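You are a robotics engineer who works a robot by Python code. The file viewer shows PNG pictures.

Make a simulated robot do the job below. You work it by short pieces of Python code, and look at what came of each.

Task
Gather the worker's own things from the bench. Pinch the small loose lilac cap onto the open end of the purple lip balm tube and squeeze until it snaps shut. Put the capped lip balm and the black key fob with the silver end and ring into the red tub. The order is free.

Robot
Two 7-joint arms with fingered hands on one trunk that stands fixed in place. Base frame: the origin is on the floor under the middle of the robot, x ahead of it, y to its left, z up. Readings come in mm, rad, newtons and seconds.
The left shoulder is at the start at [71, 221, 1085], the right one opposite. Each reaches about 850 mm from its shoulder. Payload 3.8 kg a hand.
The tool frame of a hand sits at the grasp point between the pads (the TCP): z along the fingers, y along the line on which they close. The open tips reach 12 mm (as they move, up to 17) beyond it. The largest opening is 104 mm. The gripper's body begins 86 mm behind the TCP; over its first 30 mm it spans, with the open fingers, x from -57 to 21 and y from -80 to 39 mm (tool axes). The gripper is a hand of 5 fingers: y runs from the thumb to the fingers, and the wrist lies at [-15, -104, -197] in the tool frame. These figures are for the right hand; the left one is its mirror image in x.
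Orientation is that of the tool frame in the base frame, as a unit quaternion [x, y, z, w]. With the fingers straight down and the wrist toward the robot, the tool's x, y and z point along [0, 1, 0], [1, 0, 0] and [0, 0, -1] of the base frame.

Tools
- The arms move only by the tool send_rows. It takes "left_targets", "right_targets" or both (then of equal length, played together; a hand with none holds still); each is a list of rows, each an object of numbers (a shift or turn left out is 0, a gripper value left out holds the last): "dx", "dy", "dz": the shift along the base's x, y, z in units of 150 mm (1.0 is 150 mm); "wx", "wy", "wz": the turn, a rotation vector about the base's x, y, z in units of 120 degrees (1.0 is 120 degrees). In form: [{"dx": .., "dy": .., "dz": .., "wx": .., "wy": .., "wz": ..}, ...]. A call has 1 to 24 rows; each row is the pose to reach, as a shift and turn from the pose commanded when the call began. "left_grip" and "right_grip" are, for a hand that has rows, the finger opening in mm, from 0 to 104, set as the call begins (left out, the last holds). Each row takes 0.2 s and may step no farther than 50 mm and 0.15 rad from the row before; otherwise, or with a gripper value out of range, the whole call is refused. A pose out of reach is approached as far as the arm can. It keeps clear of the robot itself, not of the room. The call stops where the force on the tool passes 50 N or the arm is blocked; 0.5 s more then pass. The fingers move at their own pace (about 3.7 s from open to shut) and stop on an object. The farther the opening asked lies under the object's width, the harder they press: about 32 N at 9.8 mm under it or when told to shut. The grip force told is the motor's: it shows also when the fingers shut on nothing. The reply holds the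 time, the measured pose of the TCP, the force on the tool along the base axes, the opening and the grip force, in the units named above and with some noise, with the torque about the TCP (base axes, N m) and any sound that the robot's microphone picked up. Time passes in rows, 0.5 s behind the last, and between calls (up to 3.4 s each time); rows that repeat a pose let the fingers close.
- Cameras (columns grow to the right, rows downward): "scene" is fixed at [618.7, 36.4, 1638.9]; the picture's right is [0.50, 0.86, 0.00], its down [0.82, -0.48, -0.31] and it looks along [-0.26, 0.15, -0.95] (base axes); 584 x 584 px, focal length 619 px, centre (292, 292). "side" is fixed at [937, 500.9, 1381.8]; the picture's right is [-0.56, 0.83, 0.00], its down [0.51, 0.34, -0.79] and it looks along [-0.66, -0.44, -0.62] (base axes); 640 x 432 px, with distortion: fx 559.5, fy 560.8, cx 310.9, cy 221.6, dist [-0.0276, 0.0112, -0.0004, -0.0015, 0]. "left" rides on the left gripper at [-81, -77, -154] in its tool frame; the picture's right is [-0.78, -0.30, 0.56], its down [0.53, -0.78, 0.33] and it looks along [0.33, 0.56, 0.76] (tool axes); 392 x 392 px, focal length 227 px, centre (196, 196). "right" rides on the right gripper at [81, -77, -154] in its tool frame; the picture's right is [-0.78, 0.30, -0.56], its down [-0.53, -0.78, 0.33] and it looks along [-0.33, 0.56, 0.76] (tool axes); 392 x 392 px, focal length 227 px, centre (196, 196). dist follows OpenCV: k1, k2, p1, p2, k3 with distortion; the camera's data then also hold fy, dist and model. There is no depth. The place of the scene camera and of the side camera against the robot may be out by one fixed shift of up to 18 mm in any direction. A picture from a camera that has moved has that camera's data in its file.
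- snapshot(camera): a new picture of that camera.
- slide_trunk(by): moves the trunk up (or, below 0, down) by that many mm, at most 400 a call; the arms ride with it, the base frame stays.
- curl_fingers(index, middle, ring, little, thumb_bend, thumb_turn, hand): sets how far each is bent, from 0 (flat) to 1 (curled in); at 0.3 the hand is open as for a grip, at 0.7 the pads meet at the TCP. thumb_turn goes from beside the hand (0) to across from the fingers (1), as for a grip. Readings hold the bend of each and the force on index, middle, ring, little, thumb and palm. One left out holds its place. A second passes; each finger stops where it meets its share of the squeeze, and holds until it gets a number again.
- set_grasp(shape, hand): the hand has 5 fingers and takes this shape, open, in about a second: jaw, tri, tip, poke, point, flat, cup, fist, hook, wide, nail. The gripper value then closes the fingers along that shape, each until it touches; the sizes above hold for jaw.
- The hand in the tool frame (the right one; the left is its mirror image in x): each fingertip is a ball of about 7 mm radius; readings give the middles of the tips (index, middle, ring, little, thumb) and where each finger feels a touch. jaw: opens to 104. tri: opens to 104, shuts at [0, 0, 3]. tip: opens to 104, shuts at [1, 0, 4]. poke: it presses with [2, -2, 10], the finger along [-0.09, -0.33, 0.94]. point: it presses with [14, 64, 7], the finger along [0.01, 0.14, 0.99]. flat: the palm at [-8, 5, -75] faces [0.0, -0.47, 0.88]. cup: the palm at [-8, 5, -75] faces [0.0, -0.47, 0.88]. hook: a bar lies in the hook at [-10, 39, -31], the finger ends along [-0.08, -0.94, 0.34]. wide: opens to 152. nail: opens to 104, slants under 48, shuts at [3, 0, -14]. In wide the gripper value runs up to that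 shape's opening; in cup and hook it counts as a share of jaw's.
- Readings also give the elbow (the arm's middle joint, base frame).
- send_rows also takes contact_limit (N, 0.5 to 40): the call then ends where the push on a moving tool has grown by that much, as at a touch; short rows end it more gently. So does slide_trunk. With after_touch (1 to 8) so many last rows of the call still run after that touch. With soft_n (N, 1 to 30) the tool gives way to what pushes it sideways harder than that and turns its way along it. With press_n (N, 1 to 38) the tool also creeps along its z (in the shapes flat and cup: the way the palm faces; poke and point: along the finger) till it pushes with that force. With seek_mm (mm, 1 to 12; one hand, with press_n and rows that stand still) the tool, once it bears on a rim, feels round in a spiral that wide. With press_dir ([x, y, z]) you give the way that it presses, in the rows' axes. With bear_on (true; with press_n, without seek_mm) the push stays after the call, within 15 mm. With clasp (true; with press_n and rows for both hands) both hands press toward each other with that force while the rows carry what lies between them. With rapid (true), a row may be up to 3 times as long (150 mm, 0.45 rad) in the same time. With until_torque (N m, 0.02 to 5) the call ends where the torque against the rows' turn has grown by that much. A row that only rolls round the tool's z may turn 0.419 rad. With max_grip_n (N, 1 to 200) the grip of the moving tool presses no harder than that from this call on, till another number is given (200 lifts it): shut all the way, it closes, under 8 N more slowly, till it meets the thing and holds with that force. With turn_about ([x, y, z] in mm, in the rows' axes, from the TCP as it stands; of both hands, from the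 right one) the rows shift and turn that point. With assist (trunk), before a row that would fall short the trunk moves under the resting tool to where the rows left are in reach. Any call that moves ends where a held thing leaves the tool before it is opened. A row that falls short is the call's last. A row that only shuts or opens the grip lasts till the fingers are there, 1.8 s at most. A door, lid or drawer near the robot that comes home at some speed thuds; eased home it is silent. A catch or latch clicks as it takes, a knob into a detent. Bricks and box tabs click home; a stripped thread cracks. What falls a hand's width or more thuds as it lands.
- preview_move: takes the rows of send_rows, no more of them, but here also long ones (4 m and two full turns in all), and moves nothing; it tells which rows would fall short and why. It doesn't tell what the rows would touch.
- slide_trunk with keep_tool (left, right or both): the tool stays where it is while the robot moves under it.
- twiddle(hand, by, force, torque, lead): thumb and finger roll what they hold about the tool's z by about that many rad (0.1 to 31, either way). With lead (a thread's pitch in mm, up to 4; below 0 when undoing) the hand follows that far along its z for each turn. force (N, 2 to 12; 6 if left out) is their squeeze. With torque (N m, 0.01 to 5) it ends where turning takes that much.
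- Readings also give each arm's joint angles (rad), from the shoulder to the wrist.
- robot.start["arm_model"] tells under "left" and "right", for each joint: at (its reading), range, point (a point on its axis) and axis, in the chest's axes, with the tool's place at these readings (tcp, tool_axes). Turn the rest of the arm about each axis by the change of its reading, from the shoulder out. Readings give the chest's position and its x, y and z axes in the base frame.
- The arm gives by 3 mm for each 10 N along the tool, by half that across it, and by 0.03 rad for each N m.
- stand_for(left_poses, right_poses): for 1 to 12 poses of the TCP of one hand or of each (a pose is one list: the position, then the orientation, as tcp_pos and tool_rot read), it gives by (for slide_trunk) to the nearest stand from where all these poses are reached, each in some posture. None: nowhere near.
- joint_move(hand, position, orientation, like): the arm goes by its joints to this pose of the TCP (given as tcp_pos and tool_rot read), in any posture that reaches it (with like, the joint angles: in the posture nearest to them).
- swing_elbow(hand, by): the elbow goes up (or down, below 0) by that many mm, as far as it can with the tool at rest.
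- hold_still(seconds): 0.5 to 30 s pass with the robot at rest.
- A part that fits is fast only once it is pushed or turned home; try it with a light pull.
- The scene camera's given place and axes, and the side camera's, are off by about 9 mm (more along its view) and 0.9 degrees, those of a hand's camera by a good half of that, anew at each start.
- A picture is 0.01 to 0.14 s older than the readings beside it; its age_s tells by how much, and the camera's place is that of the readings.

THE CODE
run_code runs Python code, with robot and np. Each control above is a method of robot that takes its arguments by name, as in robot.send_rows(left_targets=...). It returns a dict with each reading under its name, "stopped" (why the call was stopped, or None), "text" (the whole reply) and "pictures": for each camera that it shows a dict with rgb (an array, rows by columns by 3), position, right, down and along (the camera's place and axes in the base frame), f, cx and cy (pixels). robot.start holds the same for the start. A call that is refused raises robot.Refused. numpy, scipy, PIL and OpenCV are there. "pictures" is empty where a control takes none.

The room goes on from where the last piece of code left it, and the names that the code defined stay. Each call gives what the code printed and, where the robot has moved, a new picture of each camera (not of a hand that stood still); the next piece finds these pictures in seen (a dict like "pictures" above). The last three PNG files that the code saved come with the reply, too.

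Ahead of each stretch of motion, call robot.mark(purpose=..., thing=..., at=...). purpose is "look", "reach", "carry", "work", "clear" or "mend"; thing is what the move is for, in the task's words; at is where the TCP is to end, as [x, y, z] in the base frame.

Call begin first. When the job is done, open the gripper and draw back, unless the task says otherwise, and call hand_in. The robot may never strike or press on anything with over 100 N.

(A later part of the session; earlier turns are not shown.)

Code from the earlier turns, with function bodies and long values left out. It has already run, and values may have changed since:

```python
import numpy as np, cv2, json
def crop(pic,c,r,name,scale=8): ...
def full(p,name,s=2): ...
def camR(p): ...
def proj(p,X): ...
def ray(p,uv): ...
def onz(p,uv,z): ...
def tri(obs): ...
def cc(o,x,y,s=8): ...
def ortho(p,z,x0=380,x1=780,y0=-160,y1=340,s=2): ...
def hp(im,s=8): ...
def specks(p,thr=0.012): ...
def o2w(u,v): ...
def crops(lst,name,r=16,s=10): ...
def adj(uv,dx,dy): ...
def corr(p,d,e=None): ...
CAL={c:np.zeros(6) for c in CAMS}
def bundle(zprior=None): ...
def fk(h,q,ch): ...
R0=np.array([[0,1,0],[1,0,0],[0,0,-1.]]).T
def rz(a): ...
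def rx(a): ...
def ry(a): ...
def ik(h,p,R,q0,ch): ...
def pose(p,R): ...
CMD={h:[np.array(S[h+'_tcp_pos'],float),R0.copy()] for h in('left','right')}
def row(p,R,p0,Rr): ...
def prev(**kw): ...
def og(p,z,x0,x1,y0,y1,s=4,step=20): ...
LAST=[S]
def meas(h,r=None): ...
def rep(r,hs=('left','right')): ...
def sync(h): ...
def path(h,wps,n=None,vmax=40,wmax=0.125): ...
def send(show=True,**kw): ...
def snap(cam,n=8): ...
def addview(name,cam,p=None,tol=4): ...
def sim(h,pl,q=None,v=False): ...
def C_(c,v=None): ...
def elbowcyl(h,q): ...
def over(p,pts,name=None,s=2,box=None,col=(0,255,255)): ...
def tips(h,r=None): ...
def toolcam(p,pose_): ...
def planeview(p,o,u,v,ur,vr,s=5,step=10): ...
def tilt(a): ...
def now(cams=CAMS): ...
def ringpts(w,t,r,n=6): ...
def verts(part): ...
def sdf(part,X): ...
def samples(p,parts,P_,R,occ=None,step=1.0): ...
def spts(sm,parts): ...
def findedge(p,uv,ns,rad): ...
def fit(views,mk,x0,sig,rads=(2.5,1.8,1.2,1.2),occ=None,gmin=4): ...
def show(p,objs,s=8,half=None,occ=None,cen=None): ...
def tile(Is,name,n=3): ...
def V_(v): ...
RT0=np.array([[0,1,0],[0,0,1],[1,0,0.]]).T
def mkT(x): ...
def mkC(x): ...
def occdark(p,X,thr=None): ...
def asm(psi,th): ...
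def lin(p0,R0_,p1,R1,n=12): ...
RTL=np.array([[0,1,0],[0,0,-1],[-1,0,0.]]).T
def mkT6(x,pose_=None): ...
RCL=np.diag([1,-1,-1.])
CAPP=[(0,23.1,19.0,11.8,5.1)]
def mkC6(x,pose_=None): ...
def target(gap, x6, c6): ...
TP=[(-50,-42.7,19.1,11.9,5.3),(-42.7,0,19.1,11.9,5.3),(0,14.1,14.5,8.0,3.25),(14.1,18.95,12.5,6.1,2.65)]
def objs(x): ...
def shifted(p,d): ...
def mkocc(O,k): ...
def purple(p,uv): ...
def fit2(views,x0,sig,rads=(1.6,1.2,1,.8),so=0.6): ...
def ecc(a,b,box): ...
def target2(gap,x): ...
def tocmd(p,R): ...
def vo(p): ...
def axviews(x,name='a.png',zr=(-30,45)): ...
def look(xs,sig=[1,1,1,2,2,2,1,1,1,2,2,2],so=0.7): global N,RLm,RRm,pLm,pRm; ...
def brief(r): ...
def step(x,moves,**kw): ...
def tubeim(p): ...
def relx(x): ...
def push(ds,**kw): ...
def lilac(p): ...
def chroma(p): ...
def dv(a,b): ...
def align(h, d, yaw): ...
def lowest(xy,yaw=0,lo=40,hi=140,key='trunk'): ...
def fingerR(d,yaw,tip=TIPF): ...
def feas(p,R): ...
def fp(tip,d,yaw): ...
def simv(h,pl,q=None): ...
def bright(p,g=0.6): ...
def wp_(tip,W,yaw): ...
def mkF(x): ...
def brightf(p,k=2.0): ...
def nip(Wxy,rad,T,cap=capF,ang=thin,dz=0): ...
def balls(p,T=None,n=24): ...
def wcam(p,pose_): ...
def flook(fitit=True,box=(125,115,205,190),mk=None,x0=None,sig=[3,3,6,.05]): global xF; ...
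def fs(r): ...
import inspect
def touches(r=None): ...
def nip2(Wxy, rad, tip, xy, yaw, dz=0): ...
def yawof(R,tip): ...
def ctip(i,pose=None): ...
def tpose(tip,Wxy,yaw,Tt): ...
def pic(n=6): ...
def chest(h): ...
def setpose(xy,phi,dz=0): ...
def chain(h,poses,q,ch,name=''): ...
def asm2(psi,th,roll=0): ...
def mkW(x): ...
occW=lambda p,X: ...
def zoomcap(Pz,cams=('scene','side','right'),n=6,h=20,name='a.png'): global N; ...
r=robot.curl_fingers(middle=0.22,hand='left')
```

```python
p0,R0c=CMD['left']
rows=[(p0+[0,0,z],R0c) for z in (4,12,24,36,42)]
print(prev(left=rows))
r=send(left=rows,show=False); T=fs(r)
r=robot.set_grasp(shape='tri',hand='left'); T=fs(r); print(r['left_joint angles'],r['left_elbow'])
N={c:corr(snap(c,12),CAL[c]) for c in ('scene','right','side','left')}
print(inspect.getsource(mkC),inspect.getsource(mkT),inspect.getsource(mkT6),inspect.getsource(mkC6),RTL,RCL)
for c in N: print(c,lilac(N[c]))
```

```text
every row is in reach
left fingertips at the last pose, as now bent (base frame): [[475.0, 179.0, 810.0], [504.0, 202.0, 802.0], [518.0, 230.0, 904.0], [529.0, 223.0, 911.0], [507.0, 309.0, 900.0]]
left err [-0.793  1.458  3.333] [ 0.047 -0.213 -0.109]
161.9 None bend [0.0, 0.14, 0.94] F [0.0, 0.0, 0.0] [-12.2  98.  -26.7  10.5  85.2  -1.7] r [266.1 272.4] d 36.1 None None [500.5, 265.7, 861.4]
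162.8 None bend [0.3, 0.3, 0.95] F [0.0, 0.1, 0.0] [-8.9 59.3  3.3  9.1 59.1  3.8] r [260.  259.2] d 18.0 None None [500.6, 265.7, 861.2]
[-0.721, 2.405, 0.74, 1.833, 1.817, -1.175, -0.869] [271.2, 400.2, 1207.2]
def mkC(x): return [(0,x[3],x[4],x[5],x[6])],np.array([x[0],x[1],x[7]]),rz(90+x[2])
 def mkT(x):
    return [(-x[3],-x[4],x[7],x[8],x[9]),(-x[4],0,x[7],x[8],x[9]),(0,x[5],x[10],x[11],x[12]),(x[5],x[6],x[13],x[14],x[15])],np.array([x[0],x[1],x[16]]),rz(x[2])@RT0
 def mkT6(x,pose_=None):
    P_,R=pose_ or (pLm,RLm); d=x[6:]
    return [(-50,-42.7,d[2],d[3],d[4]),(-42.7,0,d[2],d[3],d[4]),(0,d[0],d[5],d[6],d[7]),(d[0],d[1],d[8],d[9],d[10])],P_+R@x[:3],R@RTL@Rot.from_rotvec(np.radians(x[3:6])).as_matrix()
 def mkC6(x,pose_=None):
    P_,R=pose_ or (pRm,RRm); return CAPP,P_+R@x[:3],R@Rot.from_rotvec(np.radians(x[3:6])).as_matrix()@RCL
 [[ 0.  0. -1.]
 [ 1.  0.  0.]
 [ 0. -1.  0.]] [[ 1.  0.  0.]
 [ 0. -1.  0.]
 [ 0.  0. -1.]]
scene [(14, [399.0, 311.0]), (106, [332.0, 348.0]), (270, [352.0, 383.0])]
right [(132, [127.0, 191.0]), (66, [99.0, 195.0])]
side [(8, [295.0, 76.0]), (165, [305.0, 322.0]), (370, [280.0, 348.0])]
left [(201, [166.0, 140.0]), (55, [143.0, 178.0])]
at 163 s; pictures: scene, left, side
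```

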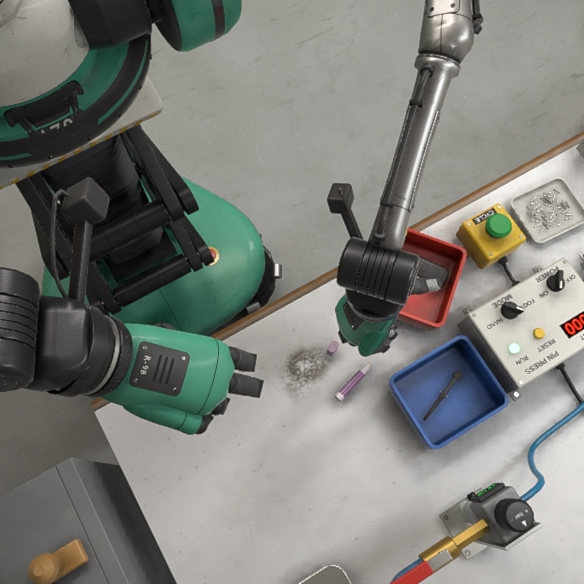

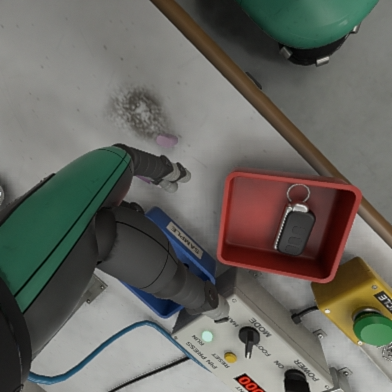

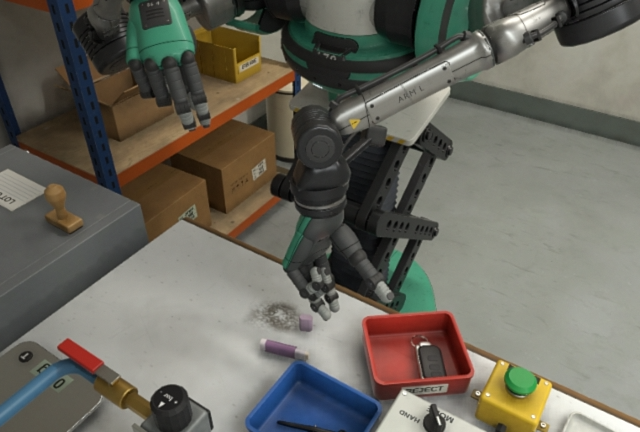

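```python
mkB=lambda x:(CAPP,np.array([x[0],x[1],750.2+x[3]]),rz(x[2]))
P0=onz(N['scene'],[332.5,348.5],762); print(P0)
xB=np.array([*np.ravel(P0)[:2],130,0.])
V=[N[c] for c in ('scene','side','right','left')]
for c in ('scene','side','right','left'):
    x,sd=fit([N[c]],mkB,xB,[3,3,15,.05],rads=(2.5,2,1.5,1,1)); print(c,x,sd)
xB,sd=fit(V,mkB,xB,[3,3,15,.05],rads=(2.5,2,1.5,1,1)); print(xB,sd)
print(TP,CAPP,RT0)
# tube on its narrow edge: frame x = wide (vertical), y = thin, z = axis
def mkE(x):
    a=rz(x[2])@[1,0,0]; up=np.array([0,0,1.]); return TP,np.array([x[0],x[1],750.2+9.55+x[3]]),np.c_[up,np.cross(a,up),a]
xE=np.array([542.7,193.5,105,0.])
for c in ('scene','side','right'):
    x,sd=fit([N[c]],mkE,xE,[3,3,5,.05],rads=(2.5,2,1.5,1,1)); print(c,x,sd)
xE,sd=fit(V[:3],mkE,xE,[3,3,5,.05],rads=(2.5,2,1.5,1,1)); print(xE,sd)
tile([show(p,[mkB(xB)]) for p in V[:3]]+[show(p,[mkE(xE)]) for p in V[:3]],'a.png',3)
```

```text
[491.107 183.469 762.   ]
fit [(44, 0.33)]
scene [490.866 183.594 113.376  -0.001] [0.157 0.191 2.101 0.05 ]
fit [(56, 0.29)]
side [490.997 183.629 117.508  -0.   ] [0.181 0.166 3.397 0.05 ]
fit [(37, 0.19)]
right [489.492 182.546 115.11   -0.001] [0.179 0.245 3.302 0.05 ]
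fit [(58, 0.23)]
left [492.848 183.03  117.054  -0.001] [0.136 0.126 1.973 0.05 ]
fit [(44, 0.34), (56, 0.26), (36, 0.6), (34, 0.45)]
[490.782 183.522 115.013  -0.021] [0.095 0.092 1.456 0.055]
[(-50, -42.7, 19.1, 11.9, 5.3), (-42.7, 0, 19.1, 11.9, 5.3), (0, 14.1, 14.5, 8.0, 3.25), (14.1, 18.95, 12.5, 6.1, 2.65)] [(0, 23.1, 19.0, 11.8, 5.1)] [[0. 0. 1.]
 [1. 0. 0.]
 [0. 1. 0.]]
fit [(113, 0.35)]
scene [543.844 193.256 106.835  -0.001] [0.113 0.171 0.256 0.05 ]
fit [(114, 0.18)]
side [544.088 193.977 106.159   0.   ] [0.152 0.174 0.378 0.05 ]
fit [(86, 0.42)]
right [542.499 192.072 106.539  -0.001] [0.195 0.283 0.482 0.05 ]
fit [(117, 0.36), (112, 0.2), (81, 0.5)]
[543.645 193.512 106.757  -0.379] [0.089 0.112 0.199 0.139]
at 163 s; pictures: a.png
```

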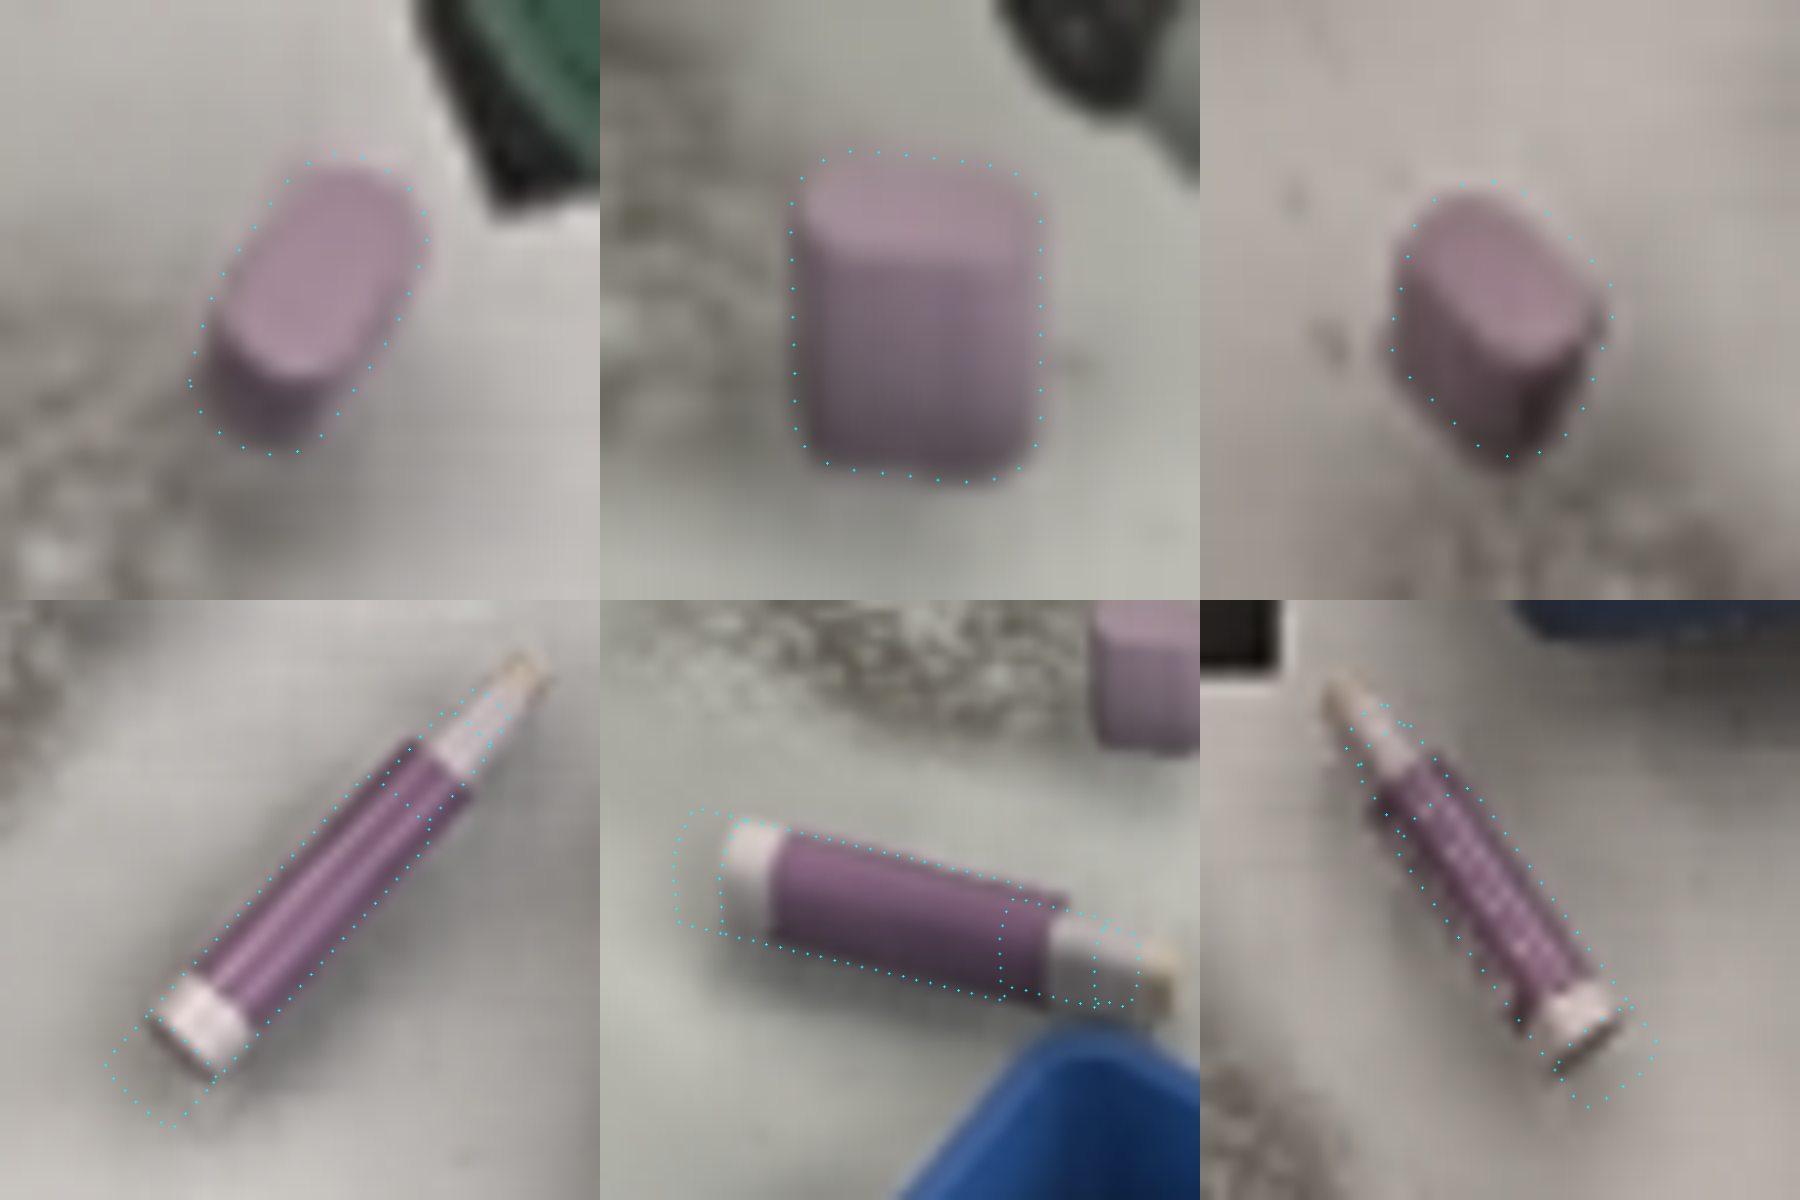

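```python
xE[:2]+=7.3*np.array([np.cos(np.radians(106.5)),np.sin(np.radians(106.5))]); xE[3]=0
xE,sd=fit(V[:2],mkE,xE,[3,3,5,.05],rads=(2,1.5,1,1)); print(xE,sd)
sync('left'); RG=rz(25)@R0; PG=np.array([491.0,183.5,768.7])
rows=path('left',[(PG+[0,0,40],RG)],n=20)
pv=prev(left=rows); print(pv); q1=simv('left',rows)
TT=tips('left'); print([round(min((R@T.T)[2]+p[2])) for p,R in rows])
```

```text
fit [(132, 0.27), (141, 0.23)]
[541.829 200.671 106.569  -0.039] [0.084 0.077 0.179 0.063]
every row is in reach
left fingertips at the last pose, as now bent (base frame): [[549.0, 200.0, 805.0], [541.0, 217.0, 803.0], [474.0, 203.0, 862.0], [468.0, 214.0, 869.0], [438.0, 159.0, 805.0]]
[-0.72  2.4   0.73  1.84  1.81 -1.14 -0.76] 0.0 E [ 267.  404. 1206.] W [ 494.  204. 1075.] tip [510. 177. 801.] cam [ 403.  220. 1017.]
[-0.7   2.38  0.72  1.87  1.77 -1.07 -0.51] 0.0 E [ 263.  408. 1206.] W [ 487.  207. 1072.] tip [531. 170. 803.] cam [ 400.  200. 1007.]
[-0.69  2.36  0.69  1.92  1.7  -0.99 -0.22] 0.0 E [ 259.  412. 1207.] W [ 477.  210. 1067.] tip [552. 167. 806.] cam [400. 178. 997.]
[-0.67  2.35  0.67  1.97  1.6  -0.92  0.11] 0.0 E [ 254.  416. 1208.] W [ 465.  209. 1061.] tip [571. 170. 810.] cam [404. 157. 988.]
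[-0.66  2.34  0.64  2.02  1.46 -0.89  0.47] 0.0 E [ 252.  418. 1208.] W [ 450.  206. 1053.] tip [585. 178. 815.] cam [410. 137. 980.]
[-0.67  2.33  0.64  2.08  1.31 -0.9   0.84] 0.0 E [ 251.  420. 1205.] W [ 435.  200. 1044.] tip [593. 189. 819.] cam [419. 118. 974.]
[-0.7   2.32  0.66  2.13  1.16 -0.95  1.22] 0.0 E [ 254.  421. 1199.] W [ 420.  190. 1034.] tip [596. 203. 822.] cam [429. 103. 969.]
[-0.75  2.33  0.69  2.17  1.04 -1.04  1.57] 0.0 E [ 261.  419. 1192.] W [ 406.  176. 1022.] tip [593. 218. 824.] cam [440.  90. 966.]
[-0.81  2.36  0.73  2.19  0.96 -1.15  1.89] 0.0 E [ 271.  413. 1184.] W [ 395.  161. 1011.] tip [584. 230. 824.] cam [451.  81. 963.]
[-0.84  2.38  0.75  2.2   0.94 -1.2   2.02] 0.0 E [ 277.  408. 1180.] W [ 390.  153. 1006.] tip [578. 236. 823.] cam [455.  78. 963.]
[816, 815, 814, 812, 811, 810, 810, 809, 809, 809, 809, 809, 809, 808, 808, 808, 807, 806, 805, 805]
at 163 s; pictures: scene, side
```

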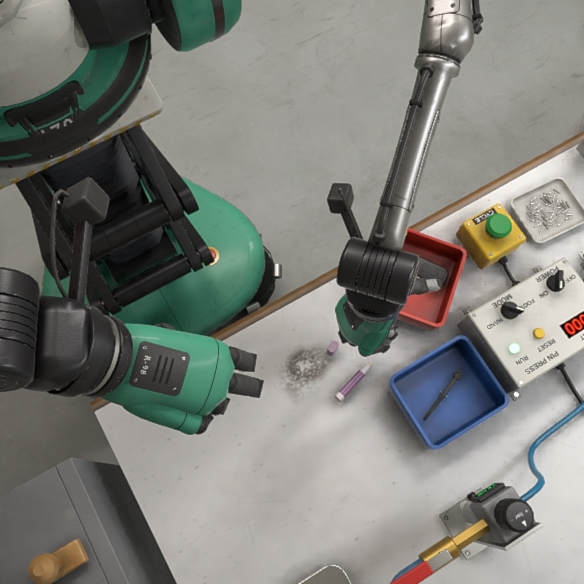

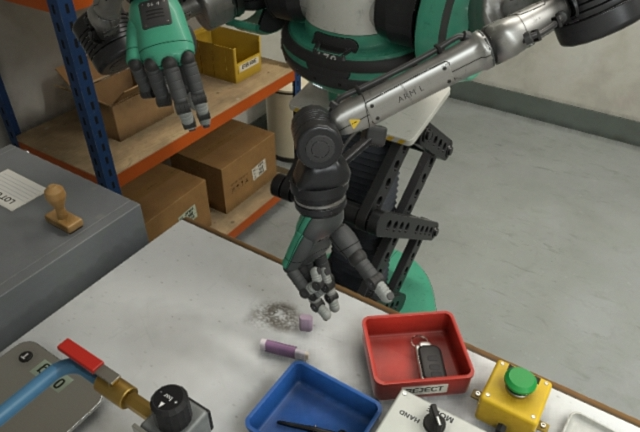

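```python
robot.mark(purpose="reach",thing="lilac cap",at=[float(v) for v in PG])
rows=path('left',[(PG+[0,0,26],RG)],n=20)
r=send(left=rows,show=False,left_grip=36,max_grip_n=10); T=fs(r); print(r['left_joint angles'],r['left_elbow'],r['left_grip_width'],T)
N={c:corr(snap(c,8),CAL[c]) for c in ('scene','right','side','left')}
x,sd=fit([N['left']],mkB,xB,[3,3,15,.05],rads=(2.5,2,1.5,1,1)); print(x,sd)
pm,Rm=meas('left'); print('cap in tool',Rm.T@(mkB(x)[1]-pm),Rm.T@(mkB(xB)[1]-pm))
Is=[]
for c in ('left','side','scene'):
    u=proj(N[c],PG+[0,0,10])[0].astype(int); h=50; parts,P_,R=mkB(x if c=='left' else xB)
    Is.append(over(N[c],np.vstack([verts(CAPP[0])@R.T+P_,tips('left')]),None,6,(u[0]-h,u[1]-h,u[0]+h,u[1]+h)))
tile(Is,'a.png',3)
```

```text
left err [ 1.   0.7 -1.8] [-0.062 -0.097  0.163]
167.2 None bend [0.56, 0.56, 0.95] F [0.0, 0.0, 0.0] [-9.1 25.4  4.1  8.5 24.8  2.9] r [240.8 238.4] d 17.7 None None [492.0, 184.2, 792.9]
[-0.848, 2.416, 0.709, 2.183, 0.908, -1.169, 2.077] [280.1, 400.6, 1179.5] 38.2 [[ -9.1  25.4   4.1]
 [  8.5  24.8   2.9]
 [ 25.   -6.2 -54.3]
 [ 36.4  -8.4 -62.1]
 [  0.2 -25.9   2.6]]
fit [(80, 0.2)]
[491.16  182.914 112.898  -0.023] [0.062 0.111 1.052 0.05 ]
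cap in tool [-0.734 -1.353 42.723] [-0.024 -1.436 42.72 ]
at 167 s; pictures: scene, left, side, a.png
```

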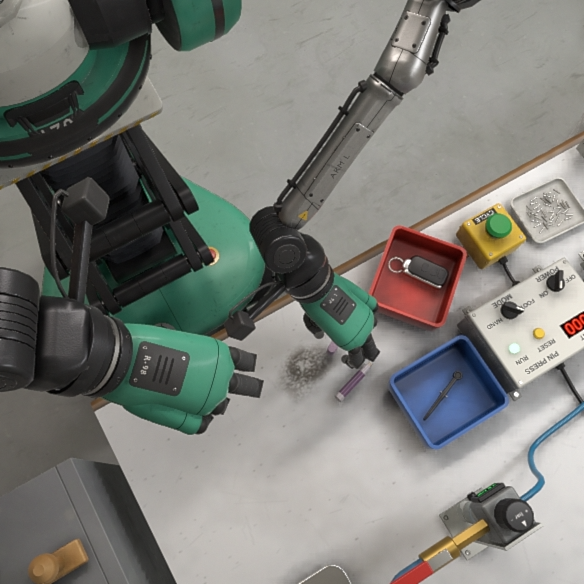

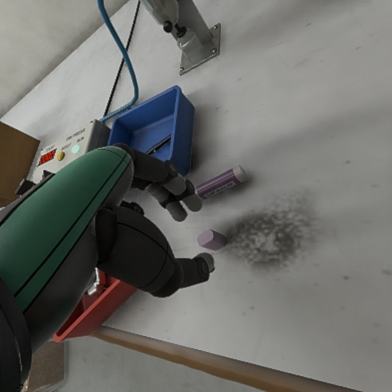

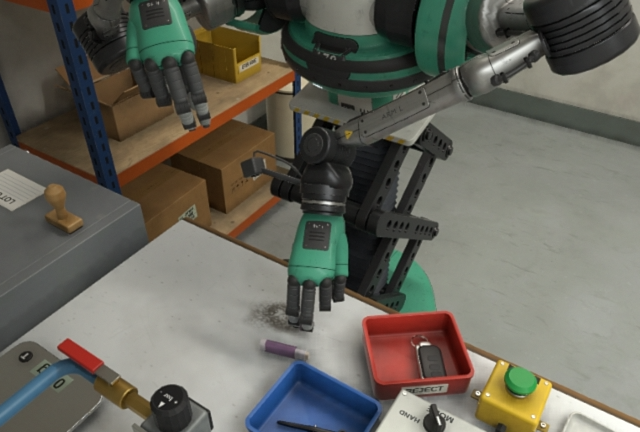

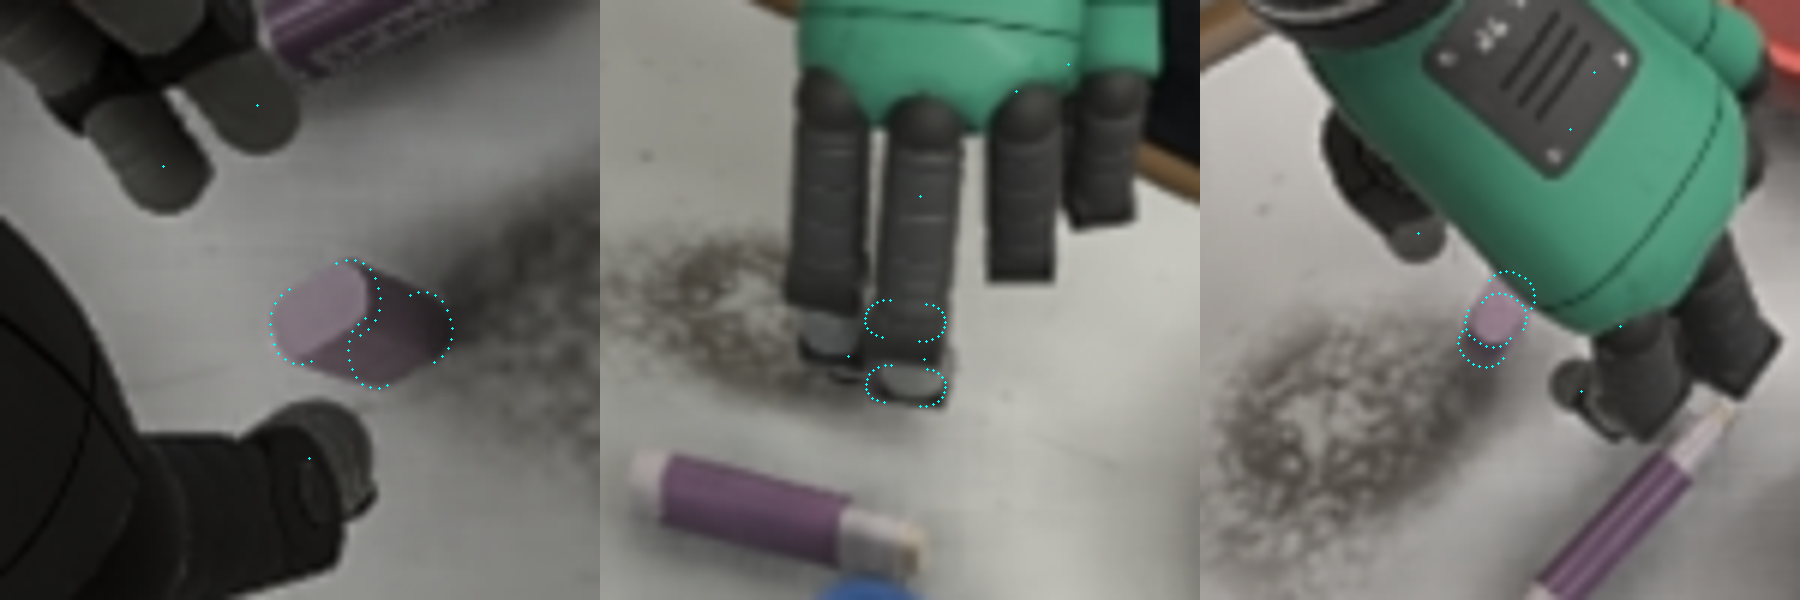

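```python
p0,R0c=CMD['left']; p1=p0+R0c@np.array([-0.2,-1.7,24.2]); R1=rz(-1)@R0c
r=send(left=[(p0+(p1-p0)*a,R1) for a in (.25,.6,.88,1)],show=False,left_grip=24); T=fs(r)
Nl=corr(snap('left',8),CAL['left']); x,sd=fit([Nl],mkB,xB,[3,3,15,.05],rads=(2,1.5,1,1)); pm,Rm=meas('left'); print('cap in tool',Rm.T@(mkB(x)[1]-pm),x,T[[0,1,4]])
r=send(left=[(p1,R1)]*4,show=False,left_grip=0,max_grip_n=10); T=fs(r); print(r['left_finger forces'],r['left_gripper_force'],r['left_grip_width'],T[4])
zoomcap(PG-[0,0,5],('left','scene','right'),h=25)
```

```text
left err [-0.044 -0.1   -1.3  ] [ 0.067 -0.317  0.24 ]
168.4 None bend [0.61, 0.61, 0.95] F [0.0, 0.0, 0.0] [-7.7 19.3  4.3  8.6 18.3  2.9] r [237.6 234.9] d 16.4 None None [489.5, 182.5, 769.2]
fit [(84, 0.21)]
cap in tool [-0.193  1.539 19.025] [491.088 182.978 115.447  -0.016] [[ -7.7  19.3   4.3]
 [  8.6  18.3   2.9]
 [ -0.3 -18.    2.3]]
left err [ 0.056 -0.    -1.1  ] [ 0.067 -0.317  0.24 ]
170.3 None bend [0.67, 0.68, 1.0] F [3.6, 3.3, 0.1] [-8.   9.8  3.8  8.6 10.8  3.8] r [232.4 231.8] d 16.6 [[-4.8, 5.7, 4.0], [8.0, 5.5, 3.7], None, None, [-0.5, -5.9, 3.3]] [0.13, -0.03, 0.19] [489.6, 182.6, 769.4]
[3.6, 3.3, 0.1, 0.0, 5.9, 0.1] 6.9 6.5 [  0.2 -11.4   2.4]
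at 170 s; pictures: scene, left, side, a.png
```

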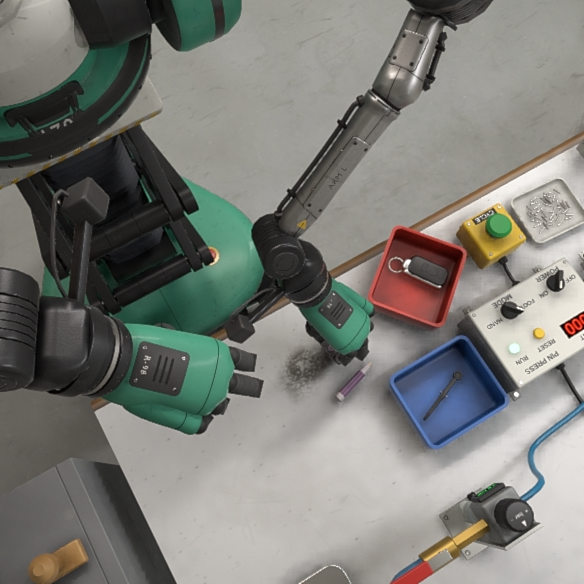

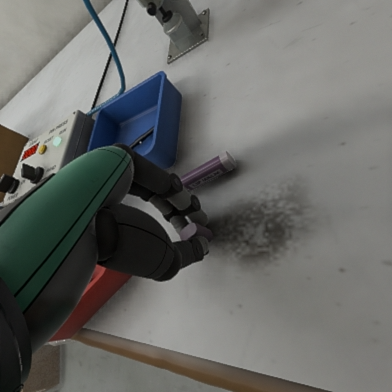

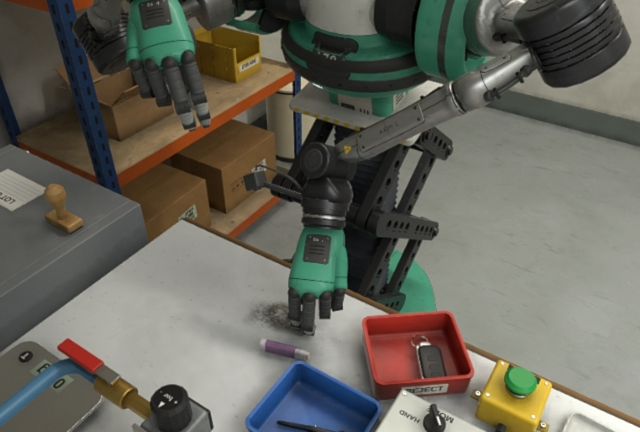

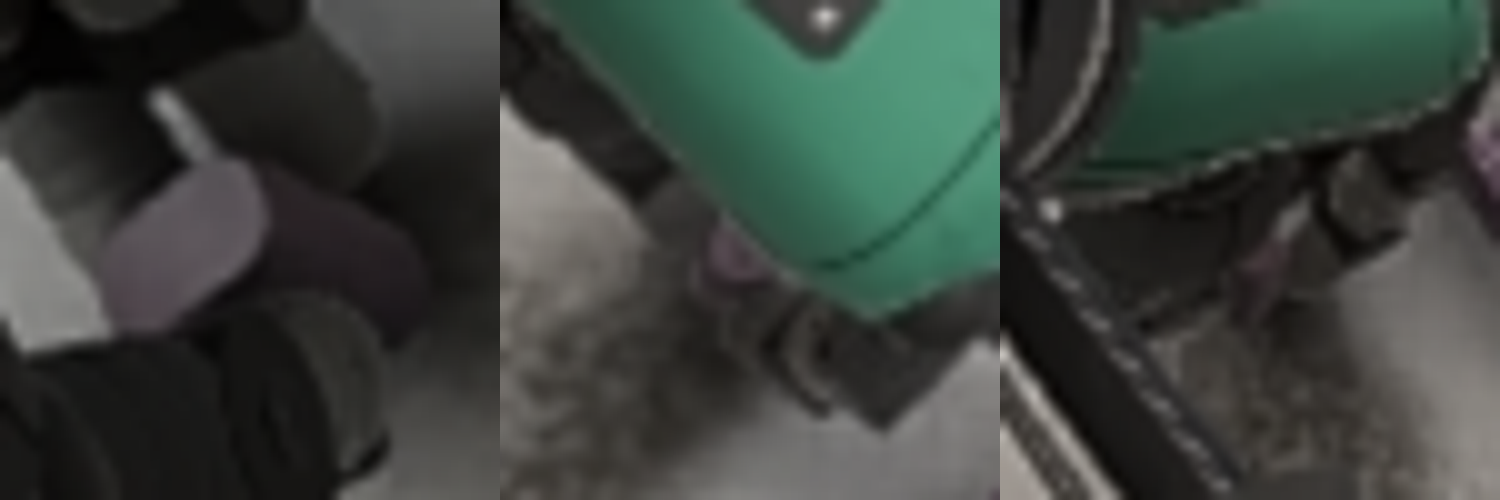

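```python
aE=rz(xE[2])@[1,0,0]; PT=np.r_[xE[:2],764.6]-26*aE; RTg=rz(xE[2]-90)@R0; print(PT)
RLa,RRa,aa=asm2(5,45,0)
p0,R0c=CMD['left']
rl=path('left',[(p0+[0,3,45],rz(-3)@R0c),([505,300,865],RLa)],n=14); rl+=[rl[-1]]*4
rr=path('right',[([535,110,900],rz(28)@R0),(PT+[0,0,26],RTg)],n=14); rr=[tuple(CMD['right'])]*4+rr
print(prev(left=rl,right=rr)); ql=sim('left',rl); qr=sim('right',rr)
PA=np.array([545,95,795.])
ch=(LAST[0]['chest position'],LAST[0]['chest axes'])
chain('left',[(PA+aa*70,RLa)],ql,ch); chain('right',[(PA,RRa)],qr,ch)
```

```text
[549.244 175.751 764.6  ]
every row is in reach
left fingertips at the last pose, as now bent (base frame): [[516.0, 293.0, 867.0], [515.0, 305.0, 854.0], [494.0, 362.0, 890.0], [492.0, 374.0, 886.0], [494.0, 297.0, 862.0]]
right fingertips at the last pose, as now bent (base frame): [[569.0, 191.0, 789.0], [574.0, 174.0, 789.0], [548.0, 150.0, 848.0], [550.0, 139.0, 855.0], [524.0, 169.0, 789.0]]
left [-0.45  1.4   0.47  1.96  1.93 -0.58  0.33] maxerr 0.0 elbow [  70.  510. 1042.] wrist [388. 440. 994.]
right [ 1.31 -0.07 -1.31  1.3   0.49 -1.34  1.01] maxerr 0.0 elbow [ 332. -173.  961.] wrist [453. 132. 988.]
    left [-0.59  2.36  0.24  2.04  2.21  0.26  0.72] err 0.0 E [ 244.  422. 1213.] W [424. 285. 973.]
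    right [ 0.9   0.44 -1.    1.74  0.64 -0.79  1.24] err 0.0 E [ 257. -325.  885.] W [454. -64. 924.]
at 170 s; pictures: scene, side
```

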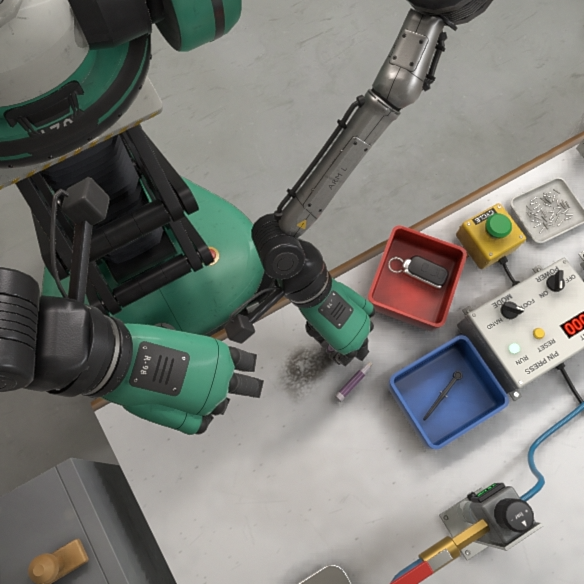

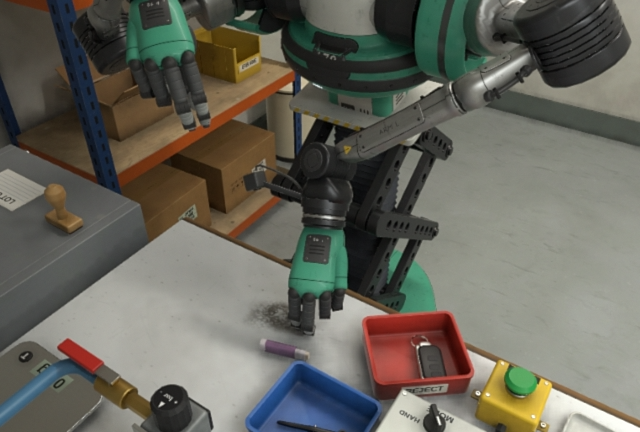

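```python
robot.mark(purpose="reach",thing="purple lip balm tube",at=[float(v) for v in PT])
r=send(left=rl,right=rr,show=False,right_grip=32); T=fs(r)
def fr(r):
    LAST[0]=r; T=np.array(r['right_fingertips']); print(r['t'],r['stopped'],'R F',r['right_finger forces'],r['right_gripper_force'],'w',r['right_grip_width'],T[[0,1,4]].ravel(),r.get('right_touch'),r.get('right_mean force') or r['right_contact_force'],r['right_tcp_pos'],[l for l in r['text'].split('\n') if not l.startswith(('left_','right_','chest','trunk','t:'))]); return T
TR=fr(r); print(r['left_joint angles'],r['left_elbow'],r['right_joint angles'],r['right_elbow'])
N={c:corr(snap(c,8),CAL[c]) for c in ('scene','right','side','left')}
x,sd=fit([N['right']],mkE,xE,[3,3,5,.05],rads=(2.5,2,1.5,1,1)); print(x,sd)
pm,Rm=meas('right'); print('tube in tool',Rm.T@(mkE(x)[1]-pm),Rm.T@(mkE(xE)[1]-pm),Rm.T@mkE(x)[2][:,2])
tile([show(N['right'],[mkE(x)],half=60),show(N['side'],[mkE(xE)],half=50)],'a.png',2)
```

```text
left err [ 1.8  0.3 -0.6] [-0.285 -0.098  0.299]
right err [-2.144  0.949  2.   ] [-0.137 -0.184  0.264]
174.5 None bend [0.68, 0.67, 1.0] F [3.7, 3.6, 0.0] [-8.2  9.1  4.   9.1 11.4  4.2] r [232.3 232.5] d 17.5 [[-4.6, 6.1, 3.9], [8.4, 5.9, 4.1], None, None, [1.3, -5.5, 2.5]] None [506.8, 300.3, 864.4]
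174.5 None R F [0.2, 0.1, 0.0, 0.0, 0.0, 0.0] 0.1 w 30.5 [  9.4  23.    4.1  -8.4  22.7   4.1  -0.4 -24.    2.6] None [0.8, 0.3, -0.3] [547.1, 176.7, 792.6] ["left joints allow a turn about the tool's z of: [2.967, -3.142]", "right joints allow a turn about the tool's z of: [0.873, -1.571]"]
[-0.483, 1.41, 0.501, 1.96, 1.943, -0.559, 0.337] [71.1, 512.9, 1043.1] [1.361, -0.051, -1.365, 1.318, 0.546, -1.326, 1.047] [339.6, -176.9, 971.5]
fit [(219, 0.29)]
[541.28  199.641 106.017  -0.031] [0.053 0.06  0.111 0.05 ]
tube in tool [23.749  0.994 32.807] [24.576  1.818 32.814] [ 1.     0.014 -0.003]
at 174 s; pictures: scene, right, left, side, a.png
```

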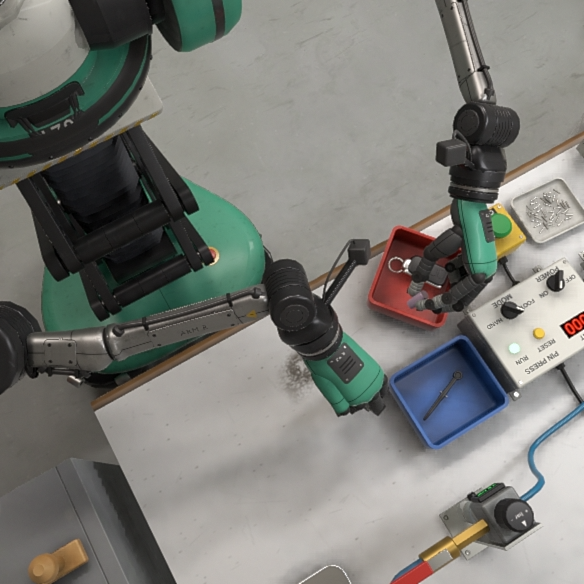

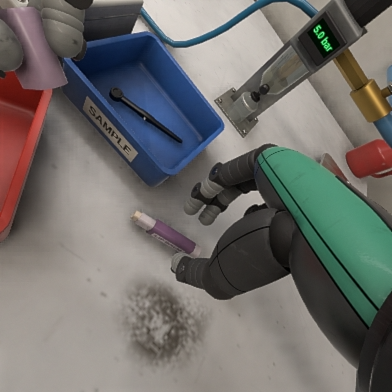

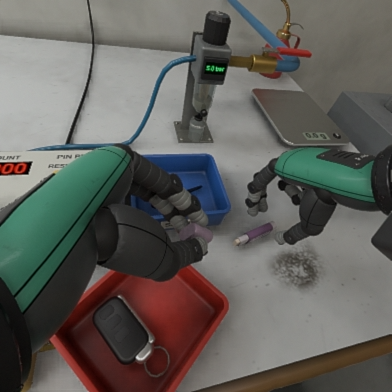

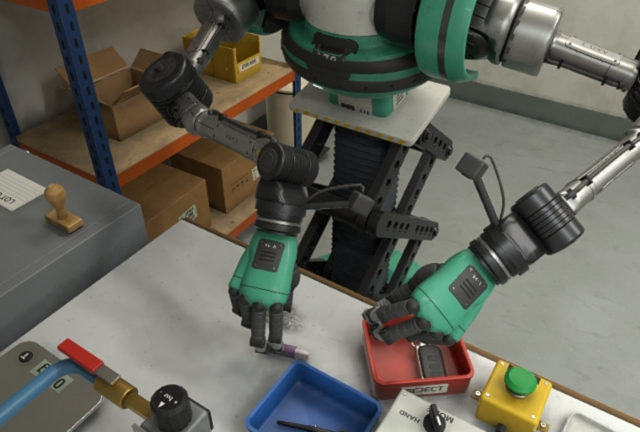

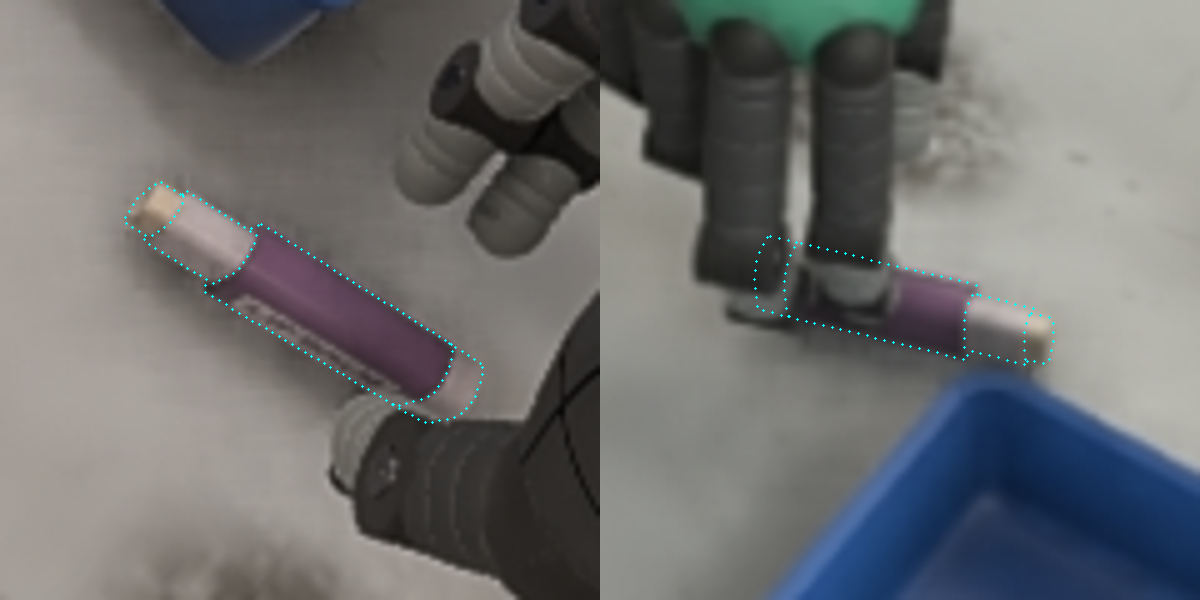

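```python
p0,R0c=CMD['right']; p1=p0+R0c@np.array([-2,1.4,28.0]); R1=R0c
r=send(right=[(p0+(p1-p0)*a,R1) for a in (.25,.6,.88,1)],show=False,right_grip=22); TR=fr(r)
Nr=corr(snap('right',8),CAL['right']); x,sd=fit([Nr],mkE,xE,[3,3,5,.05],rads=(2.5,2,1.5,1,1)); pm,Rm=meas('right'); s_=Rm.T@(mkE(x)[1]-pm); a_=Rm.T@mkE(x)[2][:,2]
c_=s_-a_*s_[0]; mid=(TR[:2,1].mean()+TR[4,1])/2; print('tube in tool',s_,a_,c_,mid)
dy=c_[1]-mid
if abs(dy)>0.8: p1=p1+R1[:,1]*dy*0.8
if abs(dy)<3:
    r=send(right=[(p1,R1)]*4,show=False,right_grip=0,max_grip_n=14); TR=fr(r)
zoomcap(PT,('right','left','side'),h=41)
```

```text
right err [-0.956  0.567  0.9  ] [-0.045 -0.252  0.264]
175.8 None R F [0.0, 0.1, 0.0, 0.0, 0.1, 0.1] 0.1 w 21.2 [  8.7  17.5   3.8 -10.1  17.7   3.6  -0.2 -19.2   2.7] None [0.5, 0.0, 0.4] [550.2, 174.8, 763.5] ["right joints allow a turn about the tool's z of: [0.698, -1.571]"]
fit [(246, 0.3)]
tube in tool [28.378 -1.731  3.693] [ 1.     0.008 -0.002] [ 0.001 -1.95   3.749] -0.7999999999999989
right err [-0.474  0.529  0.9  ] [-0.137 -0.184  0.264]
177.6 None R F [6.5, 6.4, 0.1, 0.0, 12.9, 0.0] 13.9 w 7.0 [  8.5  10.3   3.6  -7.8  11.2   4.   -0.6 -10.9   2.5] [[9.0, 5.7, 3.9], [-8.2, 6.0, 4.1], None, None, [-0.2, -6.0, 2.7]] [0.12, -0.03, 0.27] [549.8, 174.5, 763.5] ["right joints allow a turn about the tool's z of: [0.873, -1.571]"]
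at 178 s; pictures: scene, right, side, a.png
```

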